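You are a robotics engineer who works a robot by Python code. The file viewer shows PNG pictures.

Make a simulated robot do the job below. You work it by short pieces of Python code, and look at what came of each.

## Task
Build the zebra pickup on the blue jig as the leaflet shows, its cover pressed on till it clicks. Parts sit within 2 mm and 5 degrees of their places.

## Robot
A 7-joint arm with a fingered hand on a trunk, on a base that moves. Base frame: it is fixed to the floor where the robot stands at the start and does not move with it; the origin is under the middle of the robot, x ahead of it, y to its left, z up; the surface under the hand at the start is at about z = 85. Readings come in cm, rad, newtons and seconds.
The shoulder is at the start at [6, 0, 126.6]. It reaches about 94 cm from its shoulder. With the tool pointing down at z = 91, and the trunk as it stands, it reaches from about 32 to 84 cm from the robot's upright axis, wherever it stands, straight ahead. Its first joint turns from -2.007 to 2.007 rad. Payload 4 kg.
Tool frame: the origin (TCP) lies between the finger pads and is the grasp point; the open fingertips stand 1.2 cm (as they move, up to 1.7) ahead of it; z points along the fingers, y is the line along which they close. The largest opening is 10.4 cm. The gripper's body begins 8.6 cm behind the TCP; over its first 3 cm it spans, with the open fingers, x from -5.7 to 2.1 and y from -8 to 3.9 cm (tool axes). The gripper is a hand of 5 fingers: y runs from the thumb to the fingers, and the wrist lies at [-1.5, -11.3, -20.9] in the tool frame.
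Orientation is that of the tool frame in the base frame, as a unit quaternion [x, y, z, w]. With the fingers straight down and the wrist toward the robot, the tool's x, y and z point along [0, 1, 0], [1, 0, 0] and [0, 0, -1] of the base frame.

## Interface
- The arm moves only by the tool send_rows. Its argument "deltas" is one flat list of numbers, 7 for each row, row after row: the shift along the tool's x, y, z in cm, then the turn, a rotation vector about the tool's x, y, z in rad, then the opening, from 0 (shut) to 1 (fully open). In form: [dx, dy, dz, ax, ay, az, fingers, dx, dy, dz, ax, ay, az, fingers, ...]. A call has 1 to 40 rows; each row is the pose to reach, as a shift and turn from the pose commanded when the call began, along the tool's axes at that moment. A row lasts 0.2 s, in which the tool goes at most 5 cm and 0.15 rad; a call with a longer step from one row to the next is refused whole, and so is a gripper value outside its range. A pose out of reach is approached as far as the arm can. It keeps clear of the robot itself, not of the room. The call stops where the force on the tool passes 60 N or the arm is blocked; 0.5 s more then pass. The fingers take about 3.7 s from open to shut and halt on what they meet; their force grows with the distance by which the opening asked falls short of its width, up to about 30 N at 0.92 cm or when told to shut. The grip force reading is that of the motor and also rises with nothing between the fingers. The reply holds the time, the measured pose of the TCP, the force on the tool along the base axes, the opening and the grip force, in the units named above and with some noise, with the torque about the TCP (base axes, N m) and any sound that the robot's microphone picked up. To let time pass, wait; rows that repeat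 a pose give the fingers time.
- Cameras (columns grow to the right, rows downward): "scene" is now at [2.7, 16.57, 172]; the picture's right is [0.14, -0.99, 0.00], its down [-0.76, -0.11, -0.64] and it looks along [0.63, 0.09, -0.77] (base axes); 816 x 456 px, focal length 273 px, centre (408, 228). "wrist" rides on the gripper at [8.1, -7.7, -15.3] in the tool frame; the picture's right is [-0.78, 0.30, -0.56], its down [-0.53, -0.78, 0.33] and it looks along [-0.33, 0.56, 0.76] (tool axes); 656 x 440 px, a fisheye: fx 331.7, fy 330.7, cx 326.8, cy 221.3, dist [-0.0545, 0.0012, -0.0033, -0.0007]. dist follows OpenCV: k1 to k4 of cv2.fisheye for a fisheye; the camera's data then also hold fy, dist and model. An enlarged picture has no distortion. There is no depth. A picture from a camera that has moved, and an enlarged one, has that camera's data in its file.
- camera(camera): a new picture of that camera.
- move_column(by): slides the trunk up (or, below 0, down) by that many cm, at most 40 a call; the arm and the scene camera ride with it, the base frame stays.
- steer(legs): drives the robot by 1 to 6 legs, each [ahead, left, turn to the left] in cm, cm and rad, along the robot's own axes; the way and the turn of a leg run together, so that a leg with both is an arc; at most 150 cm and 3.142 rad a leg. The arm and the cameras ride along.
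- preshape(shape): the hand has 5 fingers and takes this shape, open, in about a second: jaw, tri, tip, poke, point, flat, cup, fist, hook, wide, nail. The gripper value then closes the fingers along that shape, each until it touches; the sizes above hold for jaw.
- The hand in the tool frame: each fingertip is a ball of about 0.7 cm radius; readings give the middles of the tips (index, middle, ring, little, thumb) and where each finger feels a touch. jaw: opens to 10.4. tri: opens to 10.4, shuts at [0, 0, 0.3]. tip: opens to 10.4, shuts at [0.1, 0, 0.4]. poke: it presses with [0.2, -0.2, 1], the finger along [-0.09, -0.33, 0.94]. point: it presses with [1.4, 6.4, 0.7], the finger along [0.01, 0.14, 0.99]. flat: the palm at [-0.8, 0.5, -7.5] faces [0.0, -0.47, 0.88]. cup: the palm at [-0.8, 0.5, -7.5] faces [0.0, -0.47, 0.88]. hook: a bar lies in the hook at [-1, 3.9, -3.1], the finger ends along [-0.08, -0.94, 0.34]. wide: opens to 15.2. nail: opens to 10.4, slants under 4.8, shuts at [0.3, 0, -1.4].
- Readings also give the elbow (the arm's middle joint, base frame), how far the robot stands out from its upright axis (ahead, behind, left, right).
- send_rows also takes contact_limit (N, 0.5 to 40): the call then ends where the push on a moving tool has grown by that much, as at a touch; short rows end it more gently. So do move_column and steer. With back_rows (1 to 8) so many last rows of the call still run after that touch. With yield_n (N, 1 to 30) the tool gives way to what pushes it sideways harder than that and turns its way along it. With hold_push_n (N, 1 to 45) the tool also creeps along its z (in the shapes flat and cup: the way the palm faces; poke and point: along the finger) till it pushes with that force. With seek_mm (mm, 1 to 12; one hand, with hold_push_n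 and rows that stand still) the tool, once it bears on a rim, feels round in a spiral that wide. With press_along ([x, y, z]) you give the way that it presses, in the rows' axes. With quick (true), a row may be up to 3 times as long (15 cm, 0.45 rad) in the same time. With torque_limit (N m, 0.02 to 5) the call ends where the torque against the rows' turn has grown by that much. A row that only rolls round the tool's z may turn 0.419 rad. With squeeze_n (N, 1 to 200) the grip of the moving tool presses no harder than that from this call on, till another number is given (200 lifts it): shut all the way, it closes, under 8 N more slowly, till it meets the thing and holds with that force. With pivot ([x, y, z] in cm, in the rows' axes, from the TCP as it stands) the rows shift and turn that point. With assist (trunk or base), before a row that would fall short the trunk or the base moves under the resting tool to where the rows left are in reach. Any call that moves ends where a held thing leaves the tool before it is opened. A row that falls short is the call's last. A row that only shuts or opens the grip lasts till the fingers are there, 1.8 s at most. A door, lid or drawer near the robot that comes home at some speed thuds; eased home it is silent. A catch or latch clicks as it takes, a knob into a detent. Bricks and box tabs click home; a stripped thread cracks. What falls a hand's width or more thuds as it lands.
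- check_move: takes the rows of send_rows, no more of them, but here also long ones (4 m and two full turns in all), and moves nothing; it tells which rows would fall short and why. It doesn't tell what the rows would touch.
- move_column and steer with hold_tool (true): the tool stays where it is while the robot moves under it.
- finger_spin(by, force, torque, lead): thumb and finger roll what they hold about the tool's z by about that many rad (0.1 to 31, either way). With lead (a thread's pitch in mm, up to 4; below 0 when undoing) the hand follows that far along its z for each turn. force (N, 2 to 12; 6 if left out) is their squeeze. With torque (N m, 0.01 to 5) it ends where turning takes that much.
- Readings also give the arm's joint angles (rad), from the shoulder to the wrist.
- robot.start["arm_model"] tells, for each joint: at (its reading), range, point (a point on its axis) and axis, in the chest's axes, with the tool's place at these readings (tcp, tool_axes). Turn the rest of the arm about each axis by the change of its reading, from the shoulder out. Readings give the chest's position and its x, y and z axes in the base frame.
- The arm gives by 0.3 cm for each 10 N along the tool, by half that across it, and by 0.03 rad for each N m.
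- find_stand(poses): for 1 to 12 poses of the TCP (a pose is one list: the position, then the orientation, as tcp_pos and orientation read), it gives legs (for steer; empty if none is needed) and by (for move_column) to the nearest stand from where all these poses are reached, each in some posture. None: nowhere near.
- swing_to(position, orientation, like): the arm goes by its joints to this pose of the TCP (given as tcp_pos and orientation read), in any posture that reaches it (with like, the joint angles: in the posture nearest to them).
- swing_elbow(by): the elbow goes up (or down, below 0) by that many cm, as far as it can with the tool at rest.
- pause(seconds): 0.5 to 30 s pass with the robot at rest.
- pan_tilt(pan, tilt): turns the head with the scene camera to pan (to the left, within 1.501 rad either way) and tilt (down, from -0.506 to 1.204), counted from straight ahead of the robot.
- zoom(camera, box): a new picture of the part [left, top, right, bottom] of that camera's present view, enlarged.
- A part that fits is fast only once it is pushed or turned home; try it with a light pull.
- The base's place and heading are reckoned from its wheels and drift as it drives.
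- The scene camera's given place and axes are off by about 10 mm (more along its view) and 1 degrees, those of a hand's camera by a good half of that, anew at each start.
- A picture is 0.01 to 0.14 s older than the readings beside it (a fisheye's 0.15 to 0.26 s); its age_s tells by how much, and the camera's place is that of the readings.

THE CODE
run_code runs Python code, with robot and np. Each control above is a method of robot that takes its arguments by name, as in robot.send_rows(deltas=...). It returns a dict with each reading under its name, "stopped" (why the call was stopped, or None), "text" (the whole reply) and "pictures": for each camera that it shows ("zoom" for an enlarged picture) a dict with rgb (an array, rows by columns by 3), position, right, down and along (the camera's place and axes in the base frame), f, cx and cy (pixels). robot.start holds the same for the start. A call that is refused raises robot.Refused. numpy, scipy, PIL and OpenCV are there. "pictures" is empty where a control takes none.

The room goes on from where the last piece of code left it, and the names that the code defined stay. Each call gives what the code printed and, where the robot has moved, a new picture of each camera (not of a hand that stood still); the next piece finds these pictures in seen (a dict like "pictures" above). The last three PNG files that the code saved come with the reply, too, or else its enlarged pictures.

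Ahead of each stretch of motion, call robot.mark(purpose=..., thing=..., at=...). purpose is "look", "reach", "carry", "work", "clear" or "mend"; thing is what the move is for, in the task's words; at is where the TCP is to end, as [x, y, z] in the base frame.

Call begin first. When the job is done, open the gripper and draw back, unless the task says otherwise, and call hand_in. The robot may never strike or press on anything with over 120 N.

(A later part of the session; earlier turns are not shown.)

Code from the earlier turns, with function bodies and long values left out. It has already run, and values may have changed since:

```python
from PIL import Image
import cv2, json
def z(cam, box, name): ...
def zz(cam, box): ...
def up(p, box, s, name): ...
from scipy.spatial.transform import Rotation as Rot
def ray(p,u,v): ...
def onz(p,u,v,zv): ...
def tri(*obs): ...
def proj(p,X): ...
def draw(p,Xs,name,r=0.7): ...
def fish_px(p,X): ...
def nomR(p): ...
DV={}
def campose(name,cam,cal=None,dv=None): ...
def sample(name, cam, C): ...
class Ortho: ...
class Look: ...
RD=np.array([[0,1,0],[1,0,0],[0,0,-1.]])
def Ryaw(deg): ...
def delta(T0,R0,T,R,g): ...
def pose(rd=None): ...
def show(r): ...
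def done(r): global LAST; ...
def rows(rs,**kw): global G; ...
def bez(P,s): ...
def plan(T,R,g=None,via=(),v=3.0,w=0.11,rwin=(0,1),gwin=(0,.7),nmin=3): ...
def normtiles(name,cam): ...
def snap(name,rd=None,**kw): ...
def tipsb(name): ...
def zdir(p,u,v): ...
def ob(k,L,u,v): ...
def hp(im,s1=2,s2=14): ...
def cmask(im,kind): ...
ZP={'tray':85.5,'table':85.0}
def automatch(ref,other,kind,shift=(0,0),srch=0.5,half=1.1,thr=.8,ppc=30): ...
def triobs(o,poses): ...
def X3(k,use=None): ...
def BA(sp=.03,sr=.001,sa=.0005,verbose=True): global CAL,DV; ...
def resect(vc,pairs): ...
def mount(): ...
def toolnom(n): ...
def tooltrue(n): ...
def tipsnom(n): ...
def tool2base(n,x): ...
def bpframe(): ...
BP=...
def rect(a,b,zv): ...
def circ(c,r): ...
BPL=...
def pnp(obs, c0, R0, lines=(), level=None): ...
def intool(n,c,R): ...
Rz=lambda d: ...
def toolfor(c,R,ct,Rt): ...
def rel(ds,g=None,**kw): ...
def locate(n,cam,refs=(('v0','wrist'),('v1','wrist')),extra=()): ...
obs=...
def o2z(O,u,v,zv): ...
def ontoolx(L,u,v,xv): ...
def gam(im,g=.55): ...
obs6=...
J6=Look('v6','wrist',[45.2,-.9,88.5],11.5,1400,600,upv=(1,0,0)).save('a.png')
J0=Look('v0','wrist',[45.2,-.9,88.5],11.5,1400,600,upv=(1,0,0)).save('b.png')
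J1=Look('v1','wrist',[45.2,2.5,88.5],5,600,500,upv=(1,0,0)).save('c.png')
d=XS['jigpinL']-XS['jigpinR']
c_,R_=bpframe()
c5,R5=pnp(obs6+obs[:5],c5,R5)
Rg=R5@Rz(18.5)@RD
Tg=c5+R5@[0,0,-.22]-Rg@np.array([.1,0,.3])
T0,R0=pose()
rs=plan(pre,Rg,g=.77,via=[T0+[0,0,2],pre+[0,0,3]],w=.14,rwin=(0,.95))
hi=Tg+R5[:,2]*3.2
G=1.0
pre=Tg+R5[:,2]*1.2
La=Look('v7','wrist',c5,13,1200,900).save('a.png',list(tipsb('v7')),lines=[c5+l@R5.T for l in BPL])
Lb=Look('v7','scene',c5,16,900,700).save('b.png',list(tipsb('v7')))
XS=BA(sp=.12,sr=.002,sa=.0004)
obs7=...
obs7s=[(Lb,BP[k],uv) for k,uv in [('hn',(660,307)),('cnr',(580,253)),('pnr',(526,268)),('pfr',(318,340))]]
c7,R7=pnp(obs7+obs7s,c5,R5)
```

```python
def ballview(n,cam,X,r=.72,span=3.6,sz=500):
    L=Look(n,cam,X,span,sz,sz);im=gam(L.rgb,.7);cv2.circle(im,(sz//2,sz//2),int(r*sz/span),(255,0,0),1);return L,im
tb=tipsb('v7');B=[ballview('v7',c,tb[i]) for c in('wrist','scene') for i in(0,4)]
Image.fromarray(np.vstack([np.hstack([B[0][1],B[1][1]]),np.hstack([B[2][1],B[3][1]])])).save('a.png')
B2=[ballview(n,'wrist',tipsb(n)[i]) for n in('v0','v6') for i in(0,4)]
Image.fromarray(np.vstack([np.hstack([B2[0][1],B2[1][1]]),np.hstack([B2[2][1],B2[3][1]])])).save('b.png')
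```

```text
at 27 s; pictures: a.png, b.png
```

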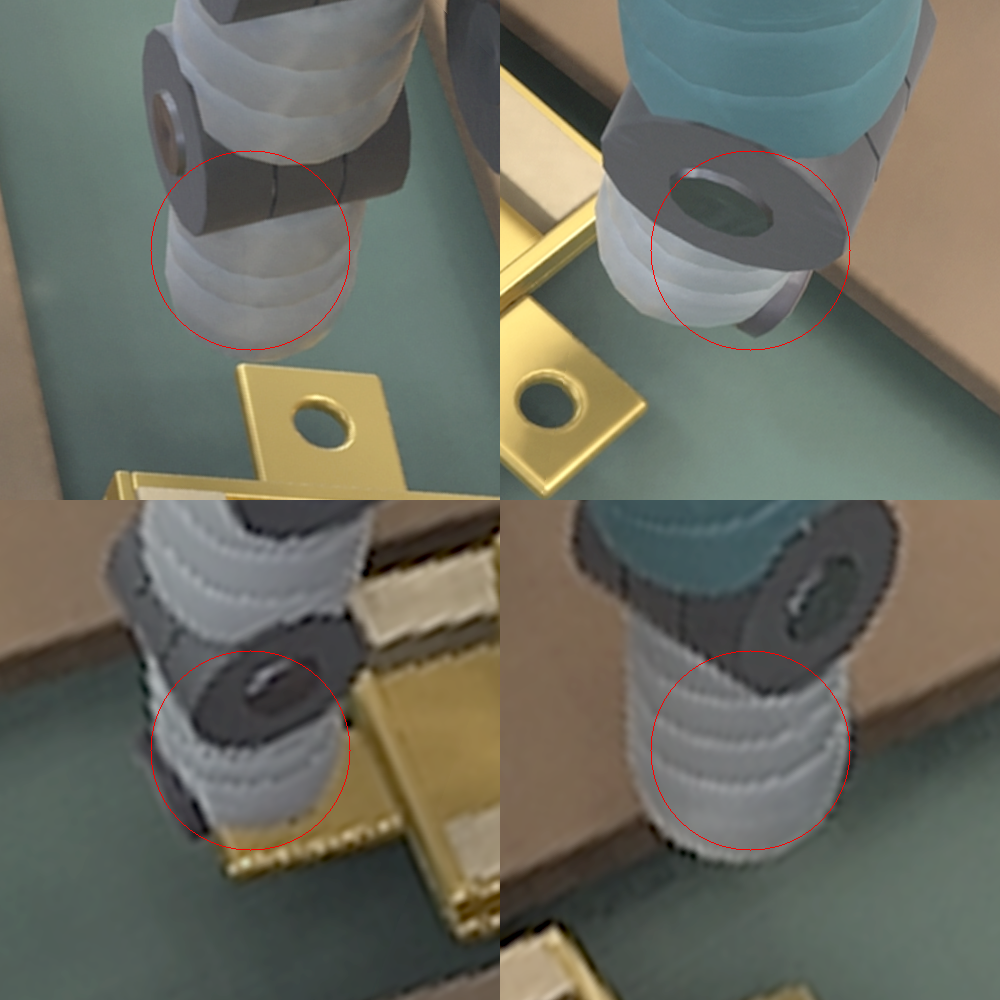

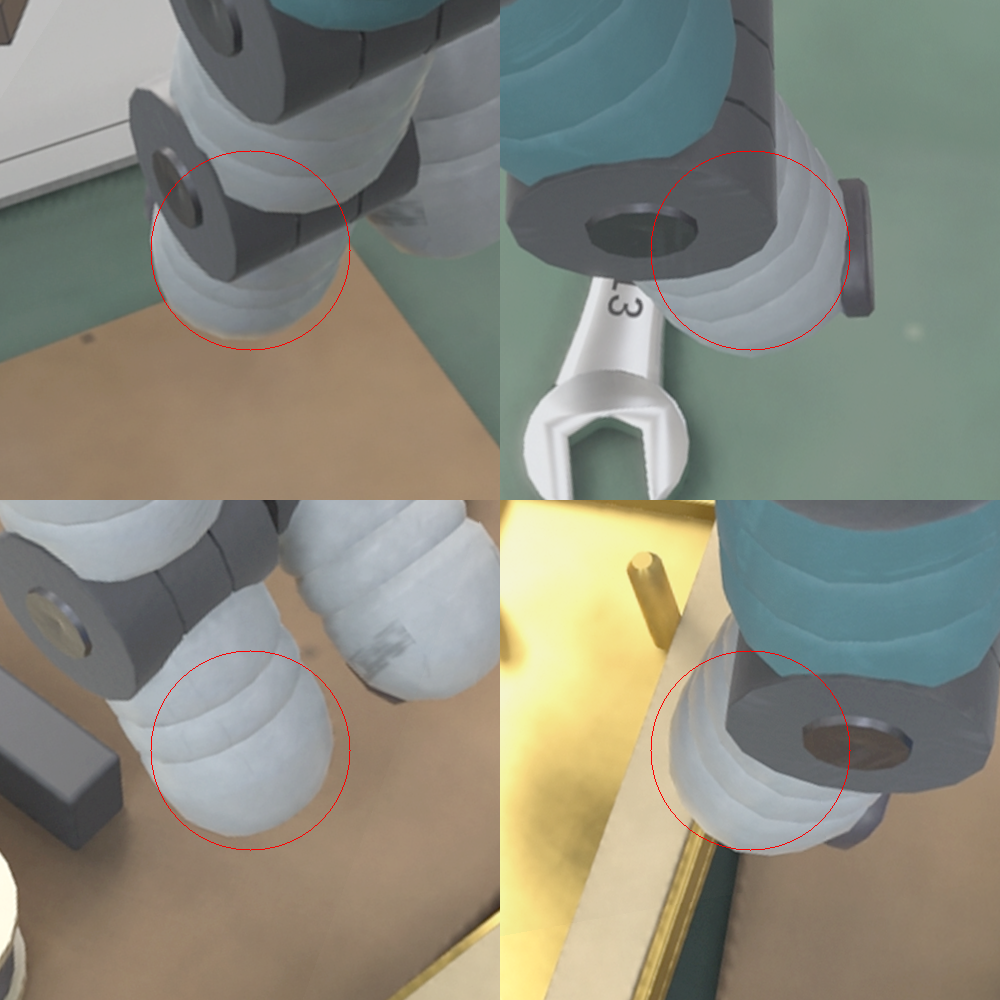

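```python
print('tray edge',La.onz(948,830,85.66),La.onz(848,590,85.66),'board edge',La.onz(222,0,86.2),La.onz(478,690,86.2))
def frame(y,zv):
    y=np.array(y,float);y/=np.linalg.norm(y);zv=np.array(zv,float);zv=zv-y*(y@zv);zv/=np.linalg.norm(zv);return np.stack([np.cross(y,zv),y,zv],1)
def pinchpose(Pi,Pt,zdir_,ti,tt):
    R=frame(Pi-Pt,zdir_)@frame(np.array(ti)-np.array(tt),[0,0,1]).T
    return (Pi+Pt)/2-R@(np.array(ti)+np.array(tt))/2,R
def planv(n,T,R,**kw):
    # a target given in the map's frame, reached from the pose that picture n shows
    Tn,Rn=tooltrue(n);T0,R0=pose();A=R0@Rn.T
    kw['via']=[T0+A@(np.array(p)-Tn) for p in kw.get('via',())]
    return plan(T0+A@(np.array(T)-Tn),A@R,**kw)
Pi=c7+R7@[4.42,1.42,-.15];Pt=c7+R7@[-4.35,-1.32,.13];print(Pi,Pt)
Tg,Rg=pinchpose(Pi,Pt,-R7[:,2],[.05,4.53,.4],[.07,-4.67,.27])
robot.mark(purpose='mend',thing='baseplate',at=Tg.round(2).tolist())
rs=planv('v7',Tg+R7[:,2]*.9,Rg,g=.75,w=.06,nmin=5,gwin=(0,.01));rs+=[rs[-1]]
rows(rs)
def jigpairs(L,lst): return [(XS[k],L.dir(*uv)) for k,uv in lst]
snap('v8');locate('v8','wrist',refs=(('v7','wrist'),));locate('v8','scene',refs=[('v0','scene')])
print('tips in plate',(tipsb('v8')[[0,4]]-c7)@R7)
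La=Look('v8','wrist',c7,13,1200,900).save('a.png',list(tipsb('v8')),lines=[c7+l@R7.T for l in BPL])
tb=tipsb('v8');B=[ballview('v8',c,tb[i]) for c in('wrist','scene') for i in(0,4)]
Image.fromarray(np.vstack([np.hstack([B[0][1],B[1][1]]),np.hstack([B[2][1],B[3][1]])])).save('b.png')
```

```text
tray edge [ 52.772 -11.59   85.66 ] [53.054 -8.822 85.66 ] board edge [49.331  1.393 86.2  ] [48.897 -8.479 86.2  ]
[49.969 -1.83  86.394] [ 51.915 -10.794  85.799]
stopped: None | t 28.5 tcp [51.55 -6.42 87.15] rpy [ 17.438  -4.846 101.809] F [0.3, 0.9, -0.4] tq [-0.01, -0.02, 0.05] open 7.7 ff 0.0
   fingertips: [[-0.13, 4.56, 0.36], [-0.92, -0.4, -4.74], [-2.55, -0.66, -5.45], [-3.62, -0.81, -6.16], [0.03, -4.59, 0.32]]
   joint angles: [0.155, 1.445, -0.304, 0.984, -2.354, -1.494, 0.773]
   elbow: [40.42, -5.55, 131.01]
   joints allow a turn about the tool's z of: [2.094, -4.014]
   robot x, y, heading: [-0.45, -0.21, -0.001]
('v8', 'wrist') shift [-0.266  0.052  0.104] rot [-0.301 -0.658 -0.019] n 164 med mrad 0.4113199538418628
('v8', 'scene') shift [-0.017 -0.153  0.055] rot [ 0.111 -0.003  0.031] n 153 med mrad 0.18420842373770796
tips in plate [[ 4.534  1.15   0.902]
 [-4.258 -1.386  1.075]]
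at 29 s; pictures: scene, wrist, a.png, b.png
```

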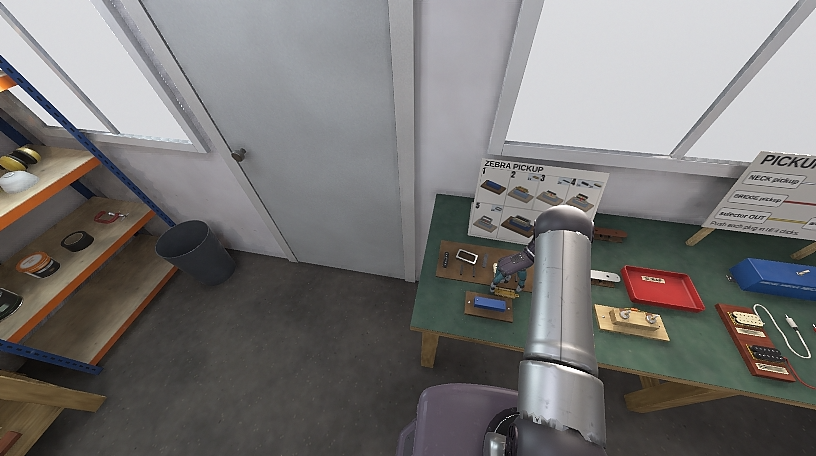

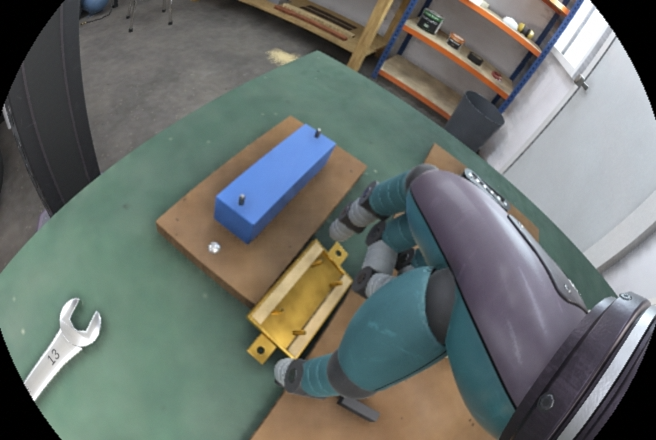

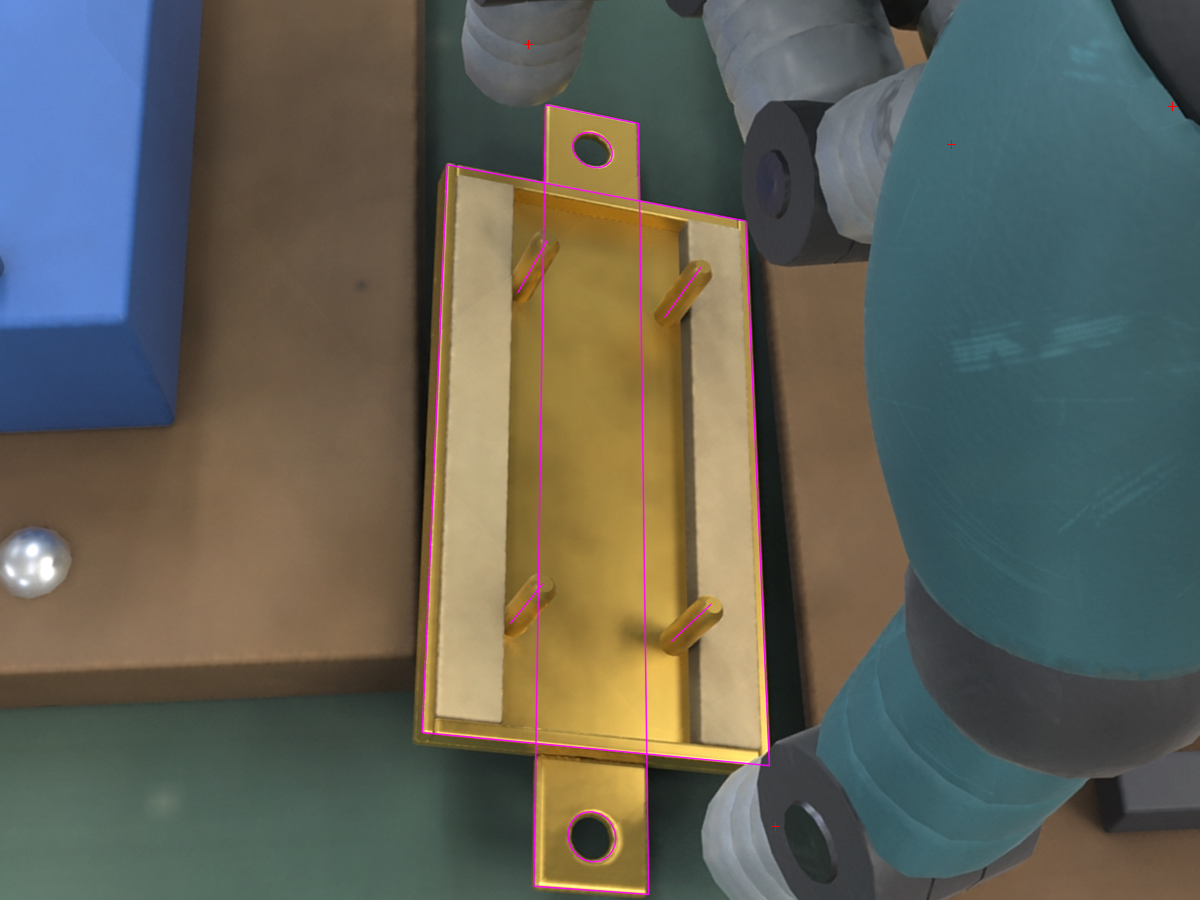

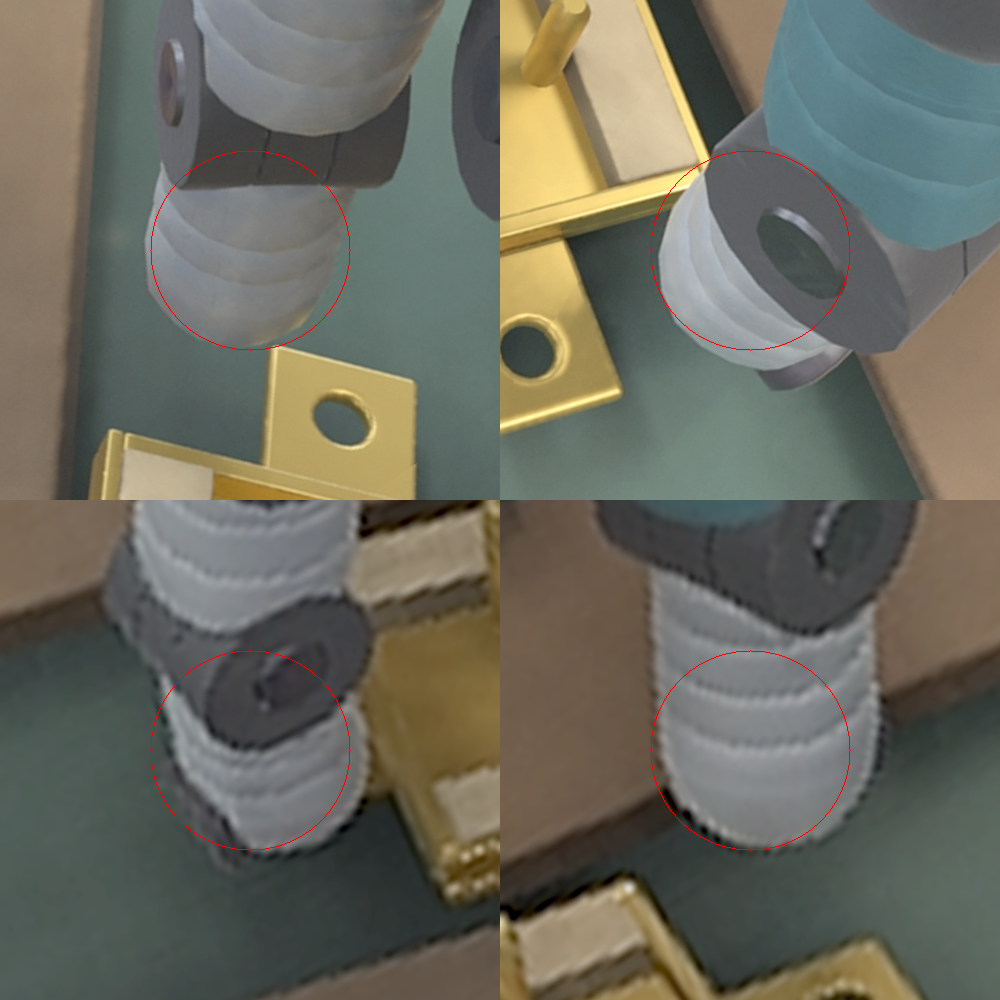

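```python
def tri2(*obs):
    o={(L.name,L.cam):L.dir(*uv) for L,uv in obs};X,Ls=triobs(o,{vc:campose(*vc) for vc in o});return X,[round(float(np.linalg.norm(M@(X-O))),3) for O,M in Ls]
Xi,e1=tri2((B[0][0],(240,256)),(B[2][0],(278,262)));Xt,e2=tri2((B[1][0],(266,263)),(B[3][0],(269,242)))
print((Xi-c7)@R7,e1,(Xt-c7)@R7,e2)
T,R=tooltrue('v8');print((Xi-T)@R,(Xt-T)@R)
print('wrist only, at read depth:',[(campose('v8','wrist')[0]+campose('v8','wrist')[1]@B[j][0].dir(*uv)*np.linalg.norm(tb[i]-campose('v8','wrist')[0])-c7)@R7 for j,i,uv in[(0,0,(240,256)),(1,4,(266,263))]])
```

```text
[4.43  1.232 0.926] [0.006, 0.115] [-4.385 -1.464  1.069] [0.003, 0.059]
[-0.021  4.484  0.335] [-0.008 -4.734  0.329]
wrist only, at read depth: [array([4.496, 1.208, 0.854]), array([-4.384, -1.463,  1.076])]
at 29 s; pictures: none, as the robot has not moved
```

```python
def relv(n,ds,g=None,**kw):
    R=tooltrue(n)[1];return rows([list(R.T@np.array(d,float))+[0,0,0,G if g is None else g] for d in ds],**kw)
relv('v8',[R7@d for d in [[-.03,.15,-.25],[-.03,.17,-.55],[-.03,.17,-.8],[-.03,.17,-.95],[-.03,.17,-1.08],[-.03,.17,-1.2],[-.03,.17,-1.3]]],contact_limit=4)
def near(c,r=6): return [np.array(c)+d for d in [[0,0,0],[r,0,0],[-r,0,0],[0,r,0],[0,-r,0],[r,r,0],[-r,-r,0],[-r,r,0],[r,-r,0]]]
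snap('v9',scene=False);DV[('v9','wrist')]=DV[('v8','wrist')];locate('v9','wrist',refs=(('v7','wrist'),))
print('tips in plate',(tipsb('v9')[[0,4]]-c7)@R7)
La=Look('v9','wrist',c7,13,1100,1000).save('a.png',list(tipsb('v9')),lines=[c7+l@R7.T for l in BPL])
```

```text
stopped: stopped in row 6: the force on the tool changed by as much as was asked; the commanded pose now lies on the row's line, as far along as the tool got | t 30.2 tcp [51.03 -6.19 86.61] rpy [ 17.438  -4.846 101.809] F [0.1, -0.1, 0.0] tq [0.04, 0.01, -0.01] open 7.64 ff 0.1
   fingertips: [[-0.13, 4.56, 0.36], [-0.92, -0.4, -4.74], [-2.55, -0.66, -5.45], [-3.62, -0.81, -6.16], [0.03, -4.59, 0.32]]
   joint angles: [0.152, 1.45, -0.305, 0.997, -2.349, -1.48, 0.764]
   elbow: [40.28, -5.5, 130.66]
   joints allow a turn about the tool's z of: [4.887, -4.014]
   robot x, y, heading: [-0.45, -0.21, -0.001]
   stopped in row 6: the force on the tool changed by as much as was asked; the commanded pose now lies on the row's line, as far along as the tool got
('v9', 'wrist') shift [-0.12  -0.022 -0.008] rot [-0.185 -0.09   0.055] n 163 med mrad 0.41910030586366276
tips in plate [[ 4.575  1.281  0.062]
 [-4.21  -1.278  0.206]]
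at 30 s; pictures: scene, wrist, a.png
```

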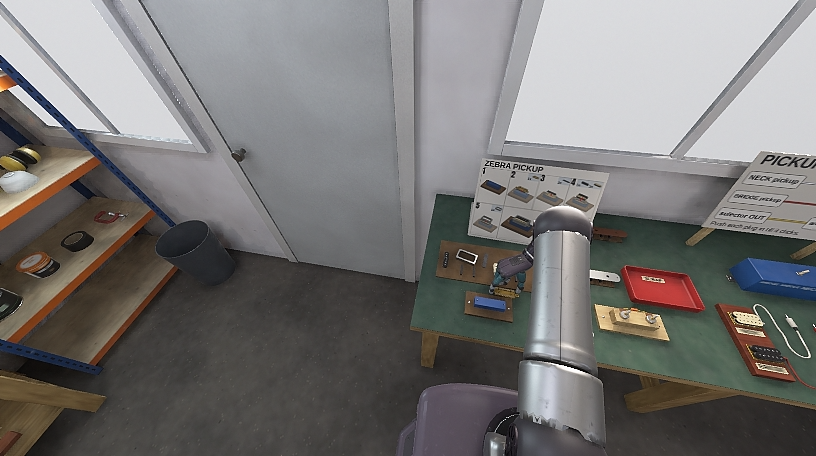

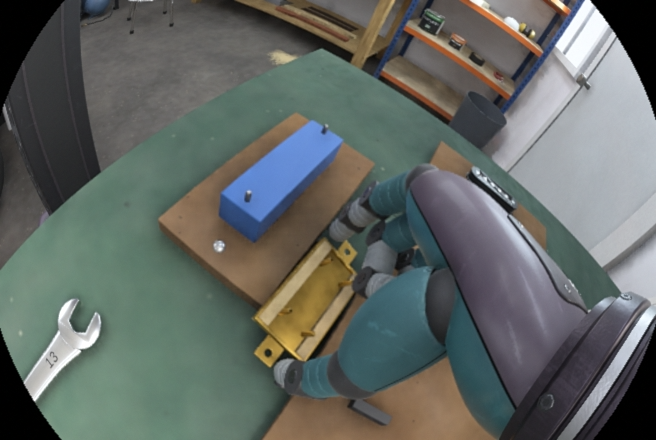

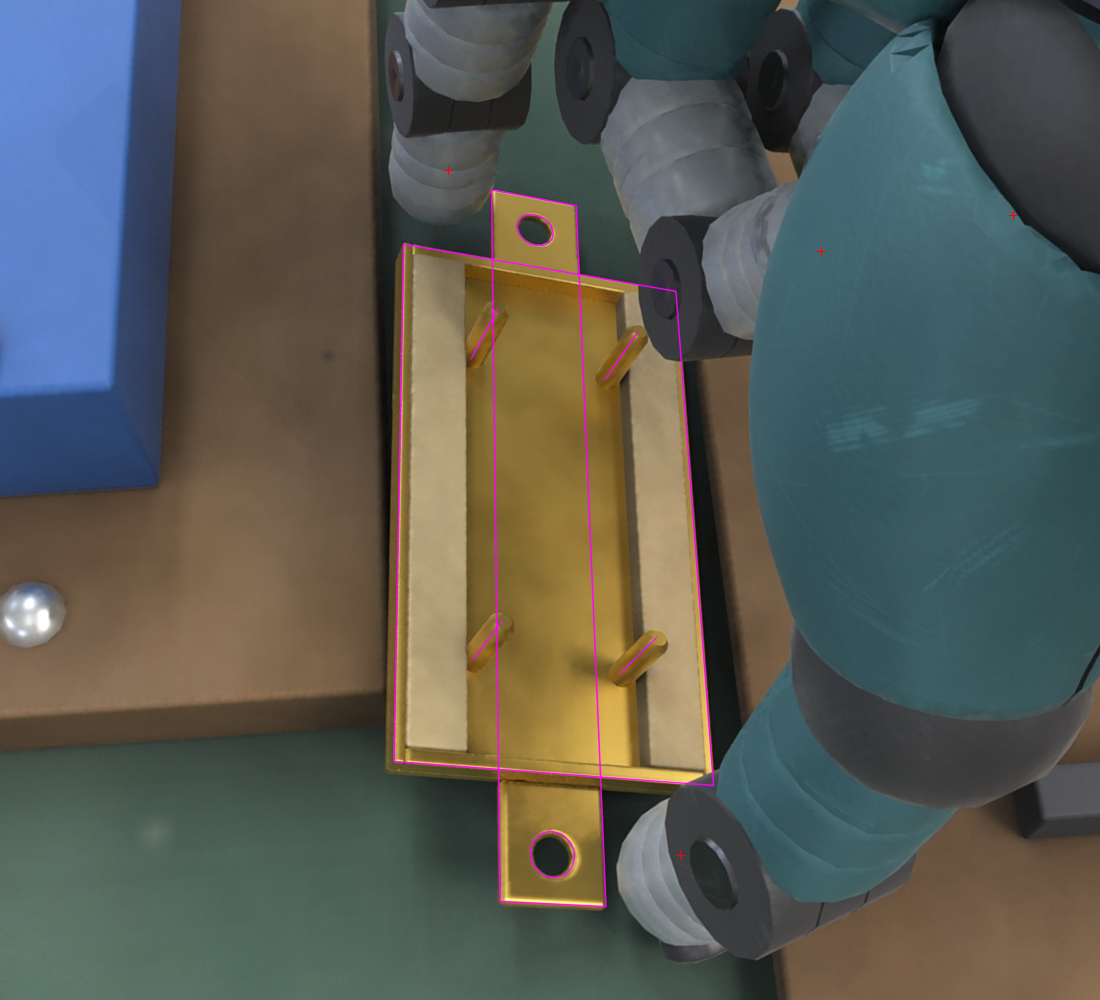

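```python
g0=G
rows([[0,0,0.05,.012,0,0,g0],[0,0,.1,.024,0,0,g0],[0,0,.1,.024,0,0,g0],[0,0,.1,.024,0,0,0]],pivot=[0,-4.7,.33],hold_push_n=5,squeeze_n=6)
snap('v10',scene=False);DV[('v10','wrist')]=DV[('v9','wrist')];locate('v10','wrist',refs=(('v7','wrist'),))
print('tips in plate',(tipsb('v10')[[0,4]]-c7)@R7)
La=Look('v10','wrist',c7,13,1100,1000).save('a.png',list(tipsb('v10')),lines=[c7+l@R7.T for l in BPL])
```

```text
stopped: None | t 32.6 tcp [51.01 -6.16 86.4 ] rpy [ 17.353  -3.298 102.395] F [0.8, 0.4, 5.8] tq [-0.18, -0.04, -0.04] open 4.9 ff 5.9
   mean force: [0.7, -0.76, 4.79]
   fingertips: [[0.0, 2.7, 0.46], [-0.79, -0.39, -5.24], [-2.48, -0.74, -5.99], [-3.57, -0.68, -6.54], [0.26, -3.6, 0.32]]
   touch: [[0.27, 2.25, 0.5], -, -, -, [0.02, -3.48, 0.82]]
   joint angles: [0.134, 1.443, -0.314, 1.012, -2.354, -1.454, 0.763]
   elbow: [40.47, -4.67, 131.06]
   joints allow a turn about the tool's z of: [5.061, -4.014]
   robot x, y, heading: [-0.45, -0.21, -0.001]
('v10', 'wrist') shift [-0.028 -0.024 -0.002] rot [-0.068 -0.078 -0.035] n 155 med mrad 0.38660940327509014
tips in plate [[ 2.725  0.884 -0.249]
 [-3.354 -0.747  0.141]]
at 33 s; pictures: scene, wrist, a.png
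```

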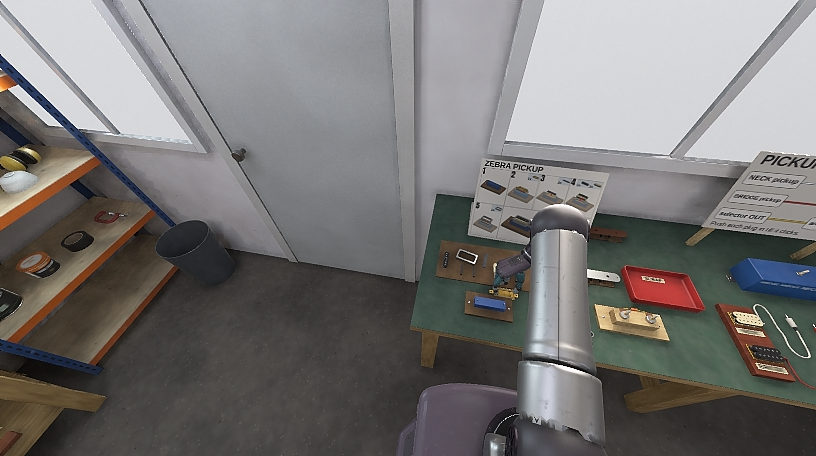

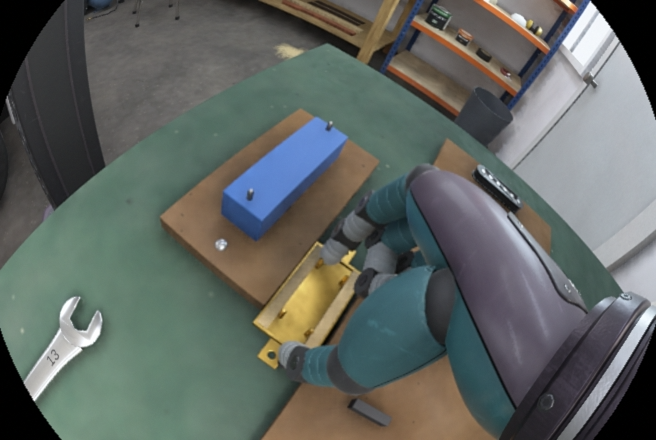

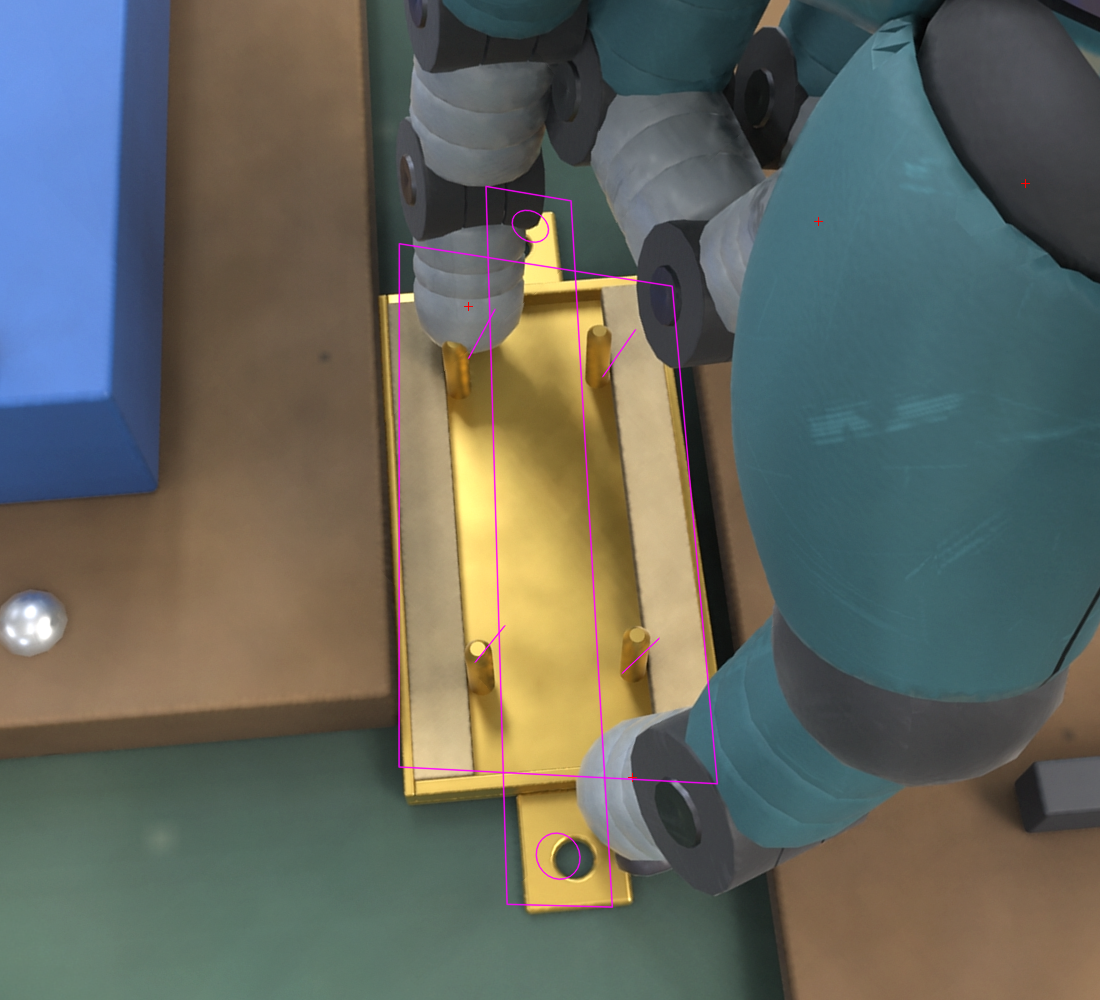

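```python
snap('v10s',wrist=False);locate('v10s','scene',refs=[('v0','scene')])
obs10=[(La,BP[k],uv) for k,uv in [('hn',(574,858)),('cfl',(380,296)),('cnl',(404,797)),('efr',(554,212)),('enl',(526,911)),('enr',(632,902)),('pfl',(454,347)),('pfr',(599,332)),('pnl',(478,649)),('pnr',(637,636))]]
c10,R10=pnp(obs10,np.array([51,-6.35,85.5]),Rz(87));print(c10,R10)
print('tips in plate',(tipsb('v10')[[0,4]]-c10)@R10)
print('touch in plate',(tool2base('v10',[[.27,2.25,.5],[.02,-3.48,.82]])-c10)@R10)
Lb=Look('v10s','scene',c10,13,900,700).save('b.png',list(tipsb('v10')),lines=[c10+l@R10.T for l in BPL])
Lp=Look('v2','wrist',XS['bp_p_fr']-[0,0,.4],2,700,700);Lp.save('a.png',[XS['bp_p_fr']-bpframe()[1][:,2]*d for d in(0,.1,.2,.3,.4,1.15)]);
print(campose('v2','wrist')[0])
```

```text
('v10s', 'scene') shift [-0.01  -0.061  0.046] rot [0.054 0.004 0.008] n 152 med mrad 0.2050284701213826
pnp res [ 0.4  0.8 -0.6  0.4  1.5 -1.1  0.5  0.4 -0.3  0.5  0.3 -0.3  0.5 -2.8 -0.6  1.2 -0.4  0.6 -1.3  0.2] sd [0.007 0.018 0.042] [0.337 0.52  0.105]
[50.899 -6.245 85.48 ] [[ 0.034 -0.999  0.003]
 [ 0.999  0.034 -0.003]
 [ 0.003  0.003  1.   ]]
tips in plate [[ 2.666  0.69   0.642]
 [-3.489 -0.68   0.521]]
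touch in plate [[ 2.162  0.839  0.66 ]
 [-3.325 -0.721 -0.02 ]]
[ 66.701  -2.686 100.833]
at 33 s; pictures: b.png, a.png
```

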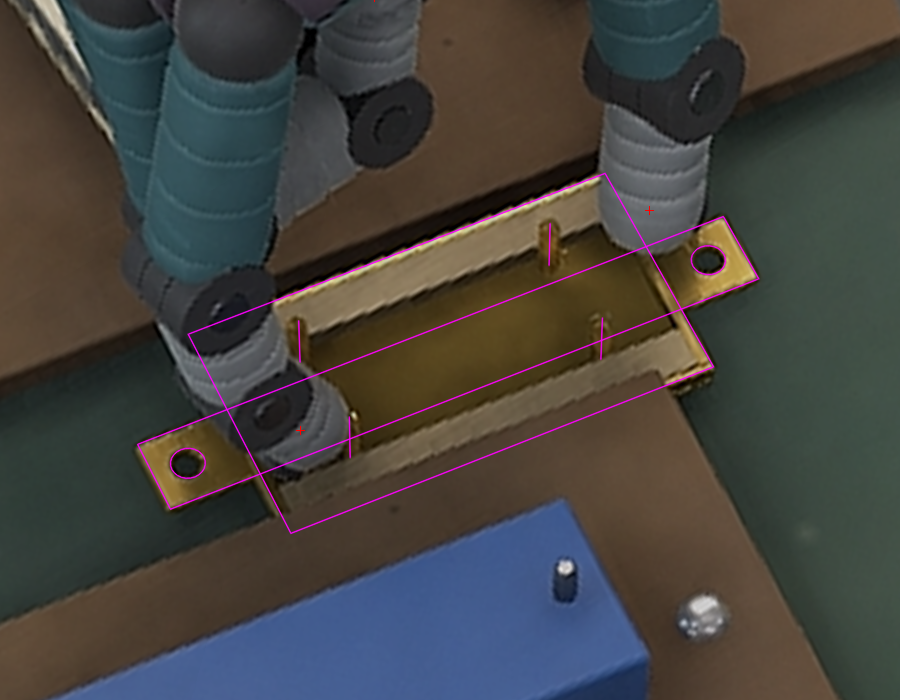

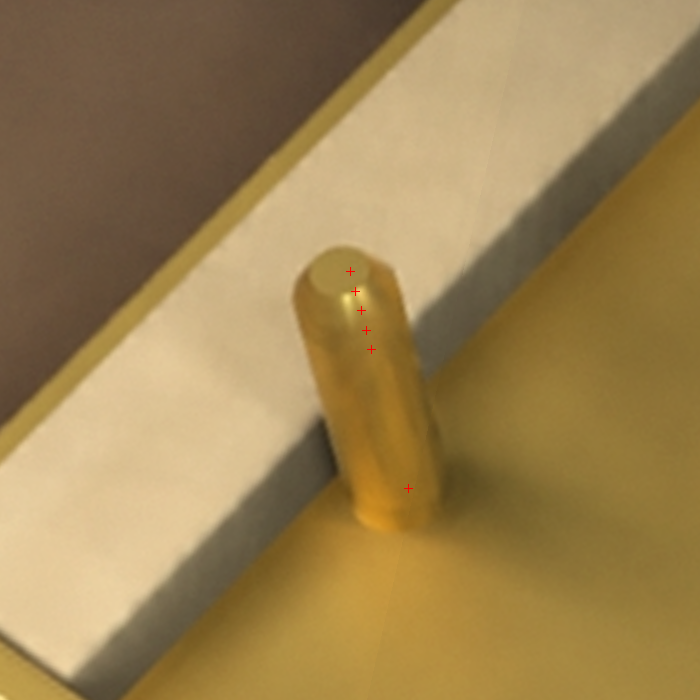

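```python
R10=Rz(88.05)
Tg,Rg=pinchpose(c10+R10@[2.98,1.325,.66],c10+R10@[-3.05,-1.355,.72],tooltrue('v10')[1][:,2],[.05,3.25,.44],[.05,-3.35,.31])
robot.mark(purpose='mend',thing='baseplate',at=Tg.round(2).tolist())
T,R=tooltrue('v10')
rs=planv('v10',Tg+[0,0,.55],Rg,g=.51,via=[T+[0,0,.8]],w=.07,nmin=5,gwin=(0,.01),rwin=(.15,1));rs=[[0,0,-.12,0,0,0,.51]]+rs+[rs[-1]]
rows(rs)
def look2(n,c,ref='v7',span=13,scene=True,lines=()):
    snap(n,scene=scene);locate(n,'wrist',refs=((ref,'wrist'),))
    if scene: locate(n,'scene',refs=[('v0','scene')])
    tb=tipsb(n);La=Look(n,'wrist',c,span,1100,1000).save('a.png',list(tb),lines=lines)
    B=[ballview(n,cc,tb[i]) for cc in(('wrist','scene') if scene else('wrist',)) for i in(0,4)]
    Image.fromarray(np.vstack([np.hstack([B[i][1],B[i+1][1]]) for i in range(0,len(B),2)])).save('b.png')
    return La,B
La,B=look2('v11',c10,lines=[c10+l@R10.T for l in BPL]);print('tips in plate',(tipsb('v11')[[0,4]]-c10)@R10)
```

```text
stopped: None | t 34.5 tcp [50.98 -6.06 86.88] rpy [ 16.784  -0.974 111.522] F [2.5, 1.1, 0.5] tq [0.03, 0.0, -0.09] open 5.33 ff 0.0
   fingertips: [[-0.07, 3.28, 0.39], [-0.91, -0.37, -4.67], [-2.4, -0.7, -5.68], [-3.61, -0.93, -6.22], [-0.02, -3.44, 0.28]]
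   touch: [[0.24, 3.94, 0.93], -, -, -, -]
   joint angles: [0.077, 1.426, -0.34, 1.016, -2.424, -1.459, 0.689]
   elbow: [40.51, -2.95, 131.79]
   joints allow a turn about the tool's z of: [5.236, -3.84]
   robot x, y, heading: [-0.45, -0.21, -0.001]
('v11', 'wrist') shift [ 0.135 -0.107  0.006] rot [ 0.064  0.013 -0.115] n 136 med mrad 0.5431811095037334
('v11', 'scene') shift [ 0.04 -0.04  0.09] rot [0.047 0.039 0.002] n 142 med mrad 0.19189817115862212
tips in plate [[ 3.149  1.212  1.056]
 [-3.024 -1.445  1.072]]
at 35 s; pictures: scene, wrist, a.png, b.png
```

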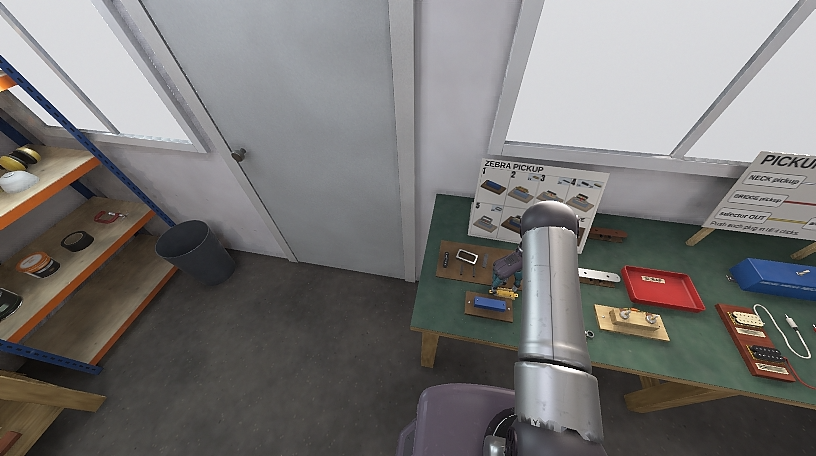

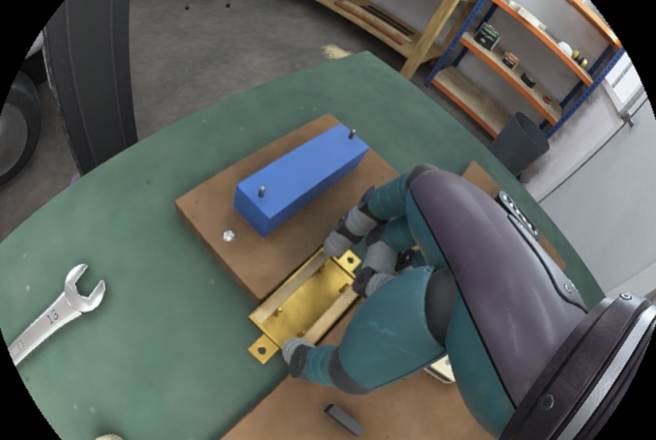

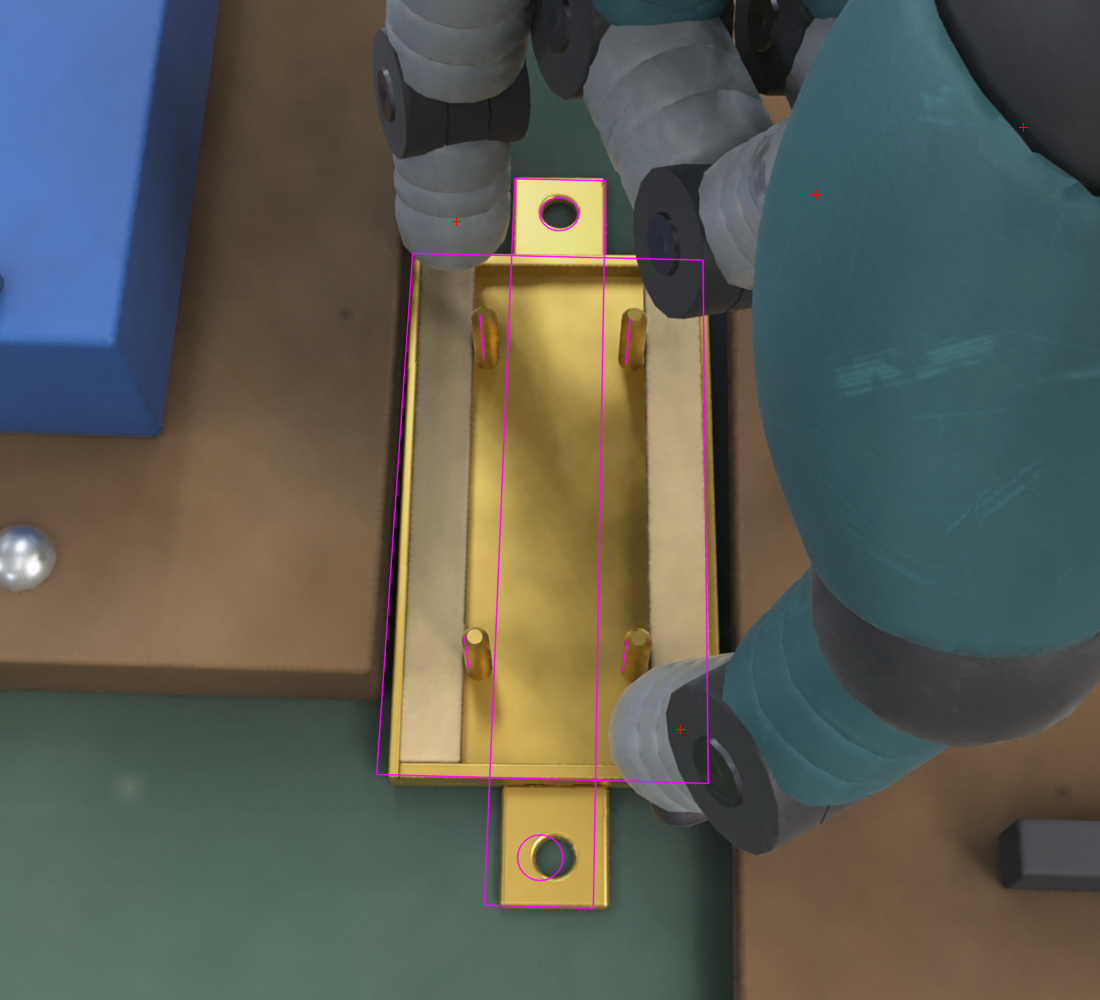

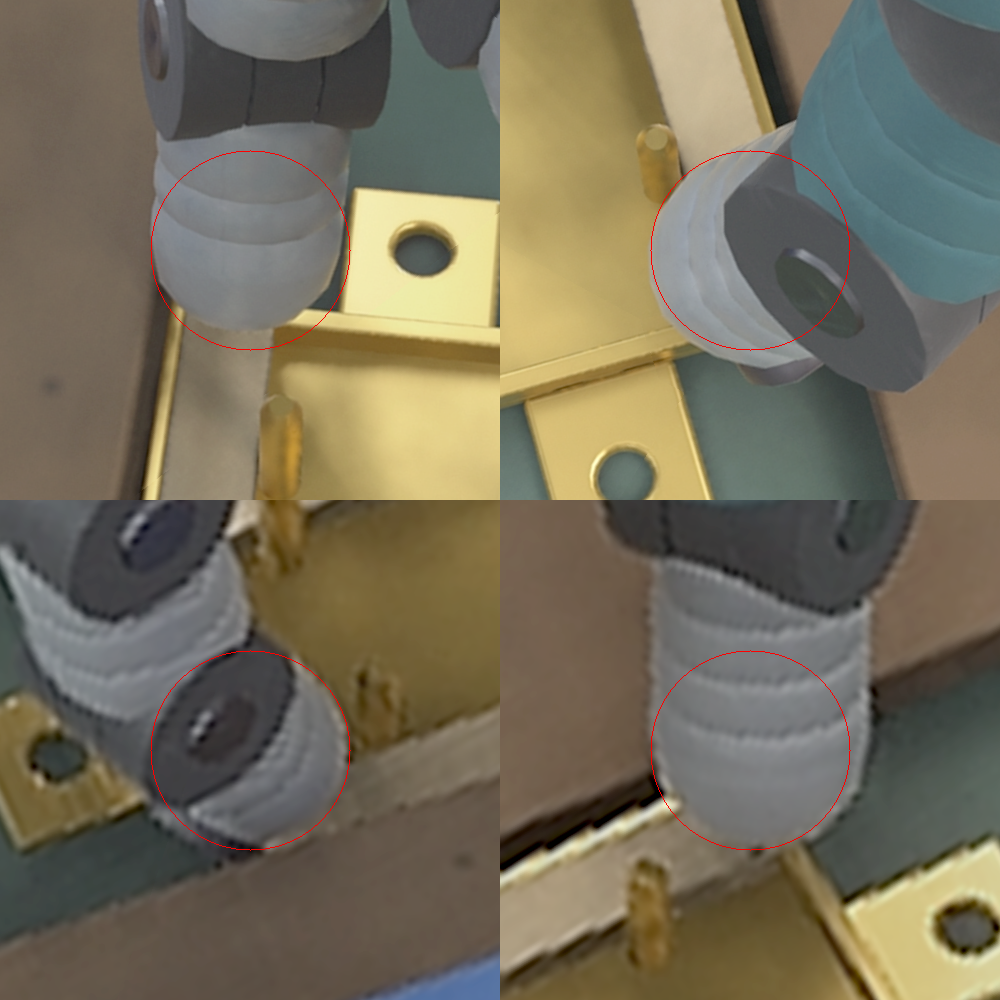

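```python
flat=lambda zv:(lambda c,R:[(c[2]-zv)*30,R[2,0]*300,R[2,1]*300])
obs11=[(La,BP[k],uv) for k,uv in [('hf',(559,212)),('hn',(554,857)),('cnl',(389,776)),('efr',(606,178)),('efl',(513,178)),('enl',(500,905)),('enr',(609,905)),('pfl',(484,313)),('pfr',(635,315)),('pnl',(474,637)),('pnr',(639,637))]]
c11,R11=pnp(obs11,c10,R10,level=flat(85.48));print(c11,R11)
Xi,e1=tri2((B[0][0],(247,236)),(B[2][0],(257,252)));Xt,e2=tri2((B[1][0],(256,260)),(B[3][0],(260,238)))
print((Xi-c11)@R11,e1,(Xt-c11)@R11,e2)
T,R=tooltrue('v11');ti,tt=(Xi-T)@R,(Xt-T)@R;print(ti,tt)
print('touch',(tool2base('v11',[.24,3.94,.93])-c11)@R11,tool2base('v11',[.24,3.94,.93]))
print('board edge',(La.onz(376,667,86.2)-c11)@R11,(La.onz(400,300,86.2)-c11)@R11,'tray',(La.onz(738,600,85.66)-c11)@R11)
```

```text
pnp res [ 0.6  0.   0.8 -0.7  0.4 -0.  -0.8 -0.   1.4 -0.8 -0.2 -0.1  0.   0.9 -0.4  1.1 -1.3  0.4  0.7 -1.1 -1.2  0.4  1.  -0.1  0.5] sd [0.005 0.011 0.029] [0.192 0.249 0.083]
[50.988 -6.242 85.512] [[ 0.015 -1.     0.002]
 [ 1.     0.015  0.   ]
 [-0.     0.002  1.   ]]
[3.196 1.272 1.154] [0.004, 0.082] [-3.155 -1.314  1.1  ] [0.0, 0.008]
[-0.019  3.321  0.27 ] [ 0.019 -3.537  0.229]
touch [3.611 1.914 0.604] [49.131 -2.602 86.118]
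board edge [-2.297  1.964  0.684] [2.27  1.903 0.686] tray [-1.3   -2.067  0.151]
at 35 s; pictures: none, as the robot has not moved
```

```python
zd=np.array([-.07,-.03,-1.])
Tg,Rg=pinchpose(c11+R11@[2.98,1.29,.70],c11+R11@[-3.0,-1.34,.66],zd,ti+[0,-.16,.03],tt+[0,.17,.02])
robot.mark(purpose='mend',thing='baseplate',at=Tg.round(2).tolist())
rs=planv('v11',Tg+[0,0,.25],Rg,g=.48,w=.07,nmin=5,gwin=(0,.01));rs+=[rs[-1]]
rows(rs)
La,B=look2('v12',c11,lines=[c11+l@R11.T for l in BPL]);print('tips in plate',(tipsb('v12')[[0,4]]-c11)@R11)
```

```text
stopped: None | t 36.1 tcp [50.93 -6.27 86.78] rpy [  4.378  -0.898 113.17 ] F [1.8, -0.7, 2.1] tq [0.05, 0.01, -0.06] open 4.9 ff 0.1
   fingertips: [[0.01, 3.25, 0.37], [-0.91, -0.37, -4.67], [-2.53, -0.71, -5.56], [-3.61, -0.86, -6.29], [-0.05, -3.3, 0.32]]
   touch: [[0.33, 3.53, 0.62], -, -, -, -]
   joint angles: [0.119, 1.33, -0.293, 1.203, -2.361, -1.288, 0.44]
   elbow: [39.71, -4.05, 134.84]
   joints allow a turn about the tool's z of: [5.585, -3.84]
   robot x, y, heading: [-0.45, -0.21, -0.001]
('v12', 'wrist') shift [ 0.016 -0.056 -0.103] rot [-0.015 -0.029 -0.053] n 129 med mrad 0.4734659381638546
('v12', 'scene') shift [-0.033 -0.134  0.021] rot [ 0.09  -0.02   0.034] n 165 med mrad 0.18601327427394188
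tips in plate [[ 2.942  1.375  0.958]
 [-3.012 -1.356  0.911]]
at 36 s; pictures: scene, wrist, a.png, b.png
```

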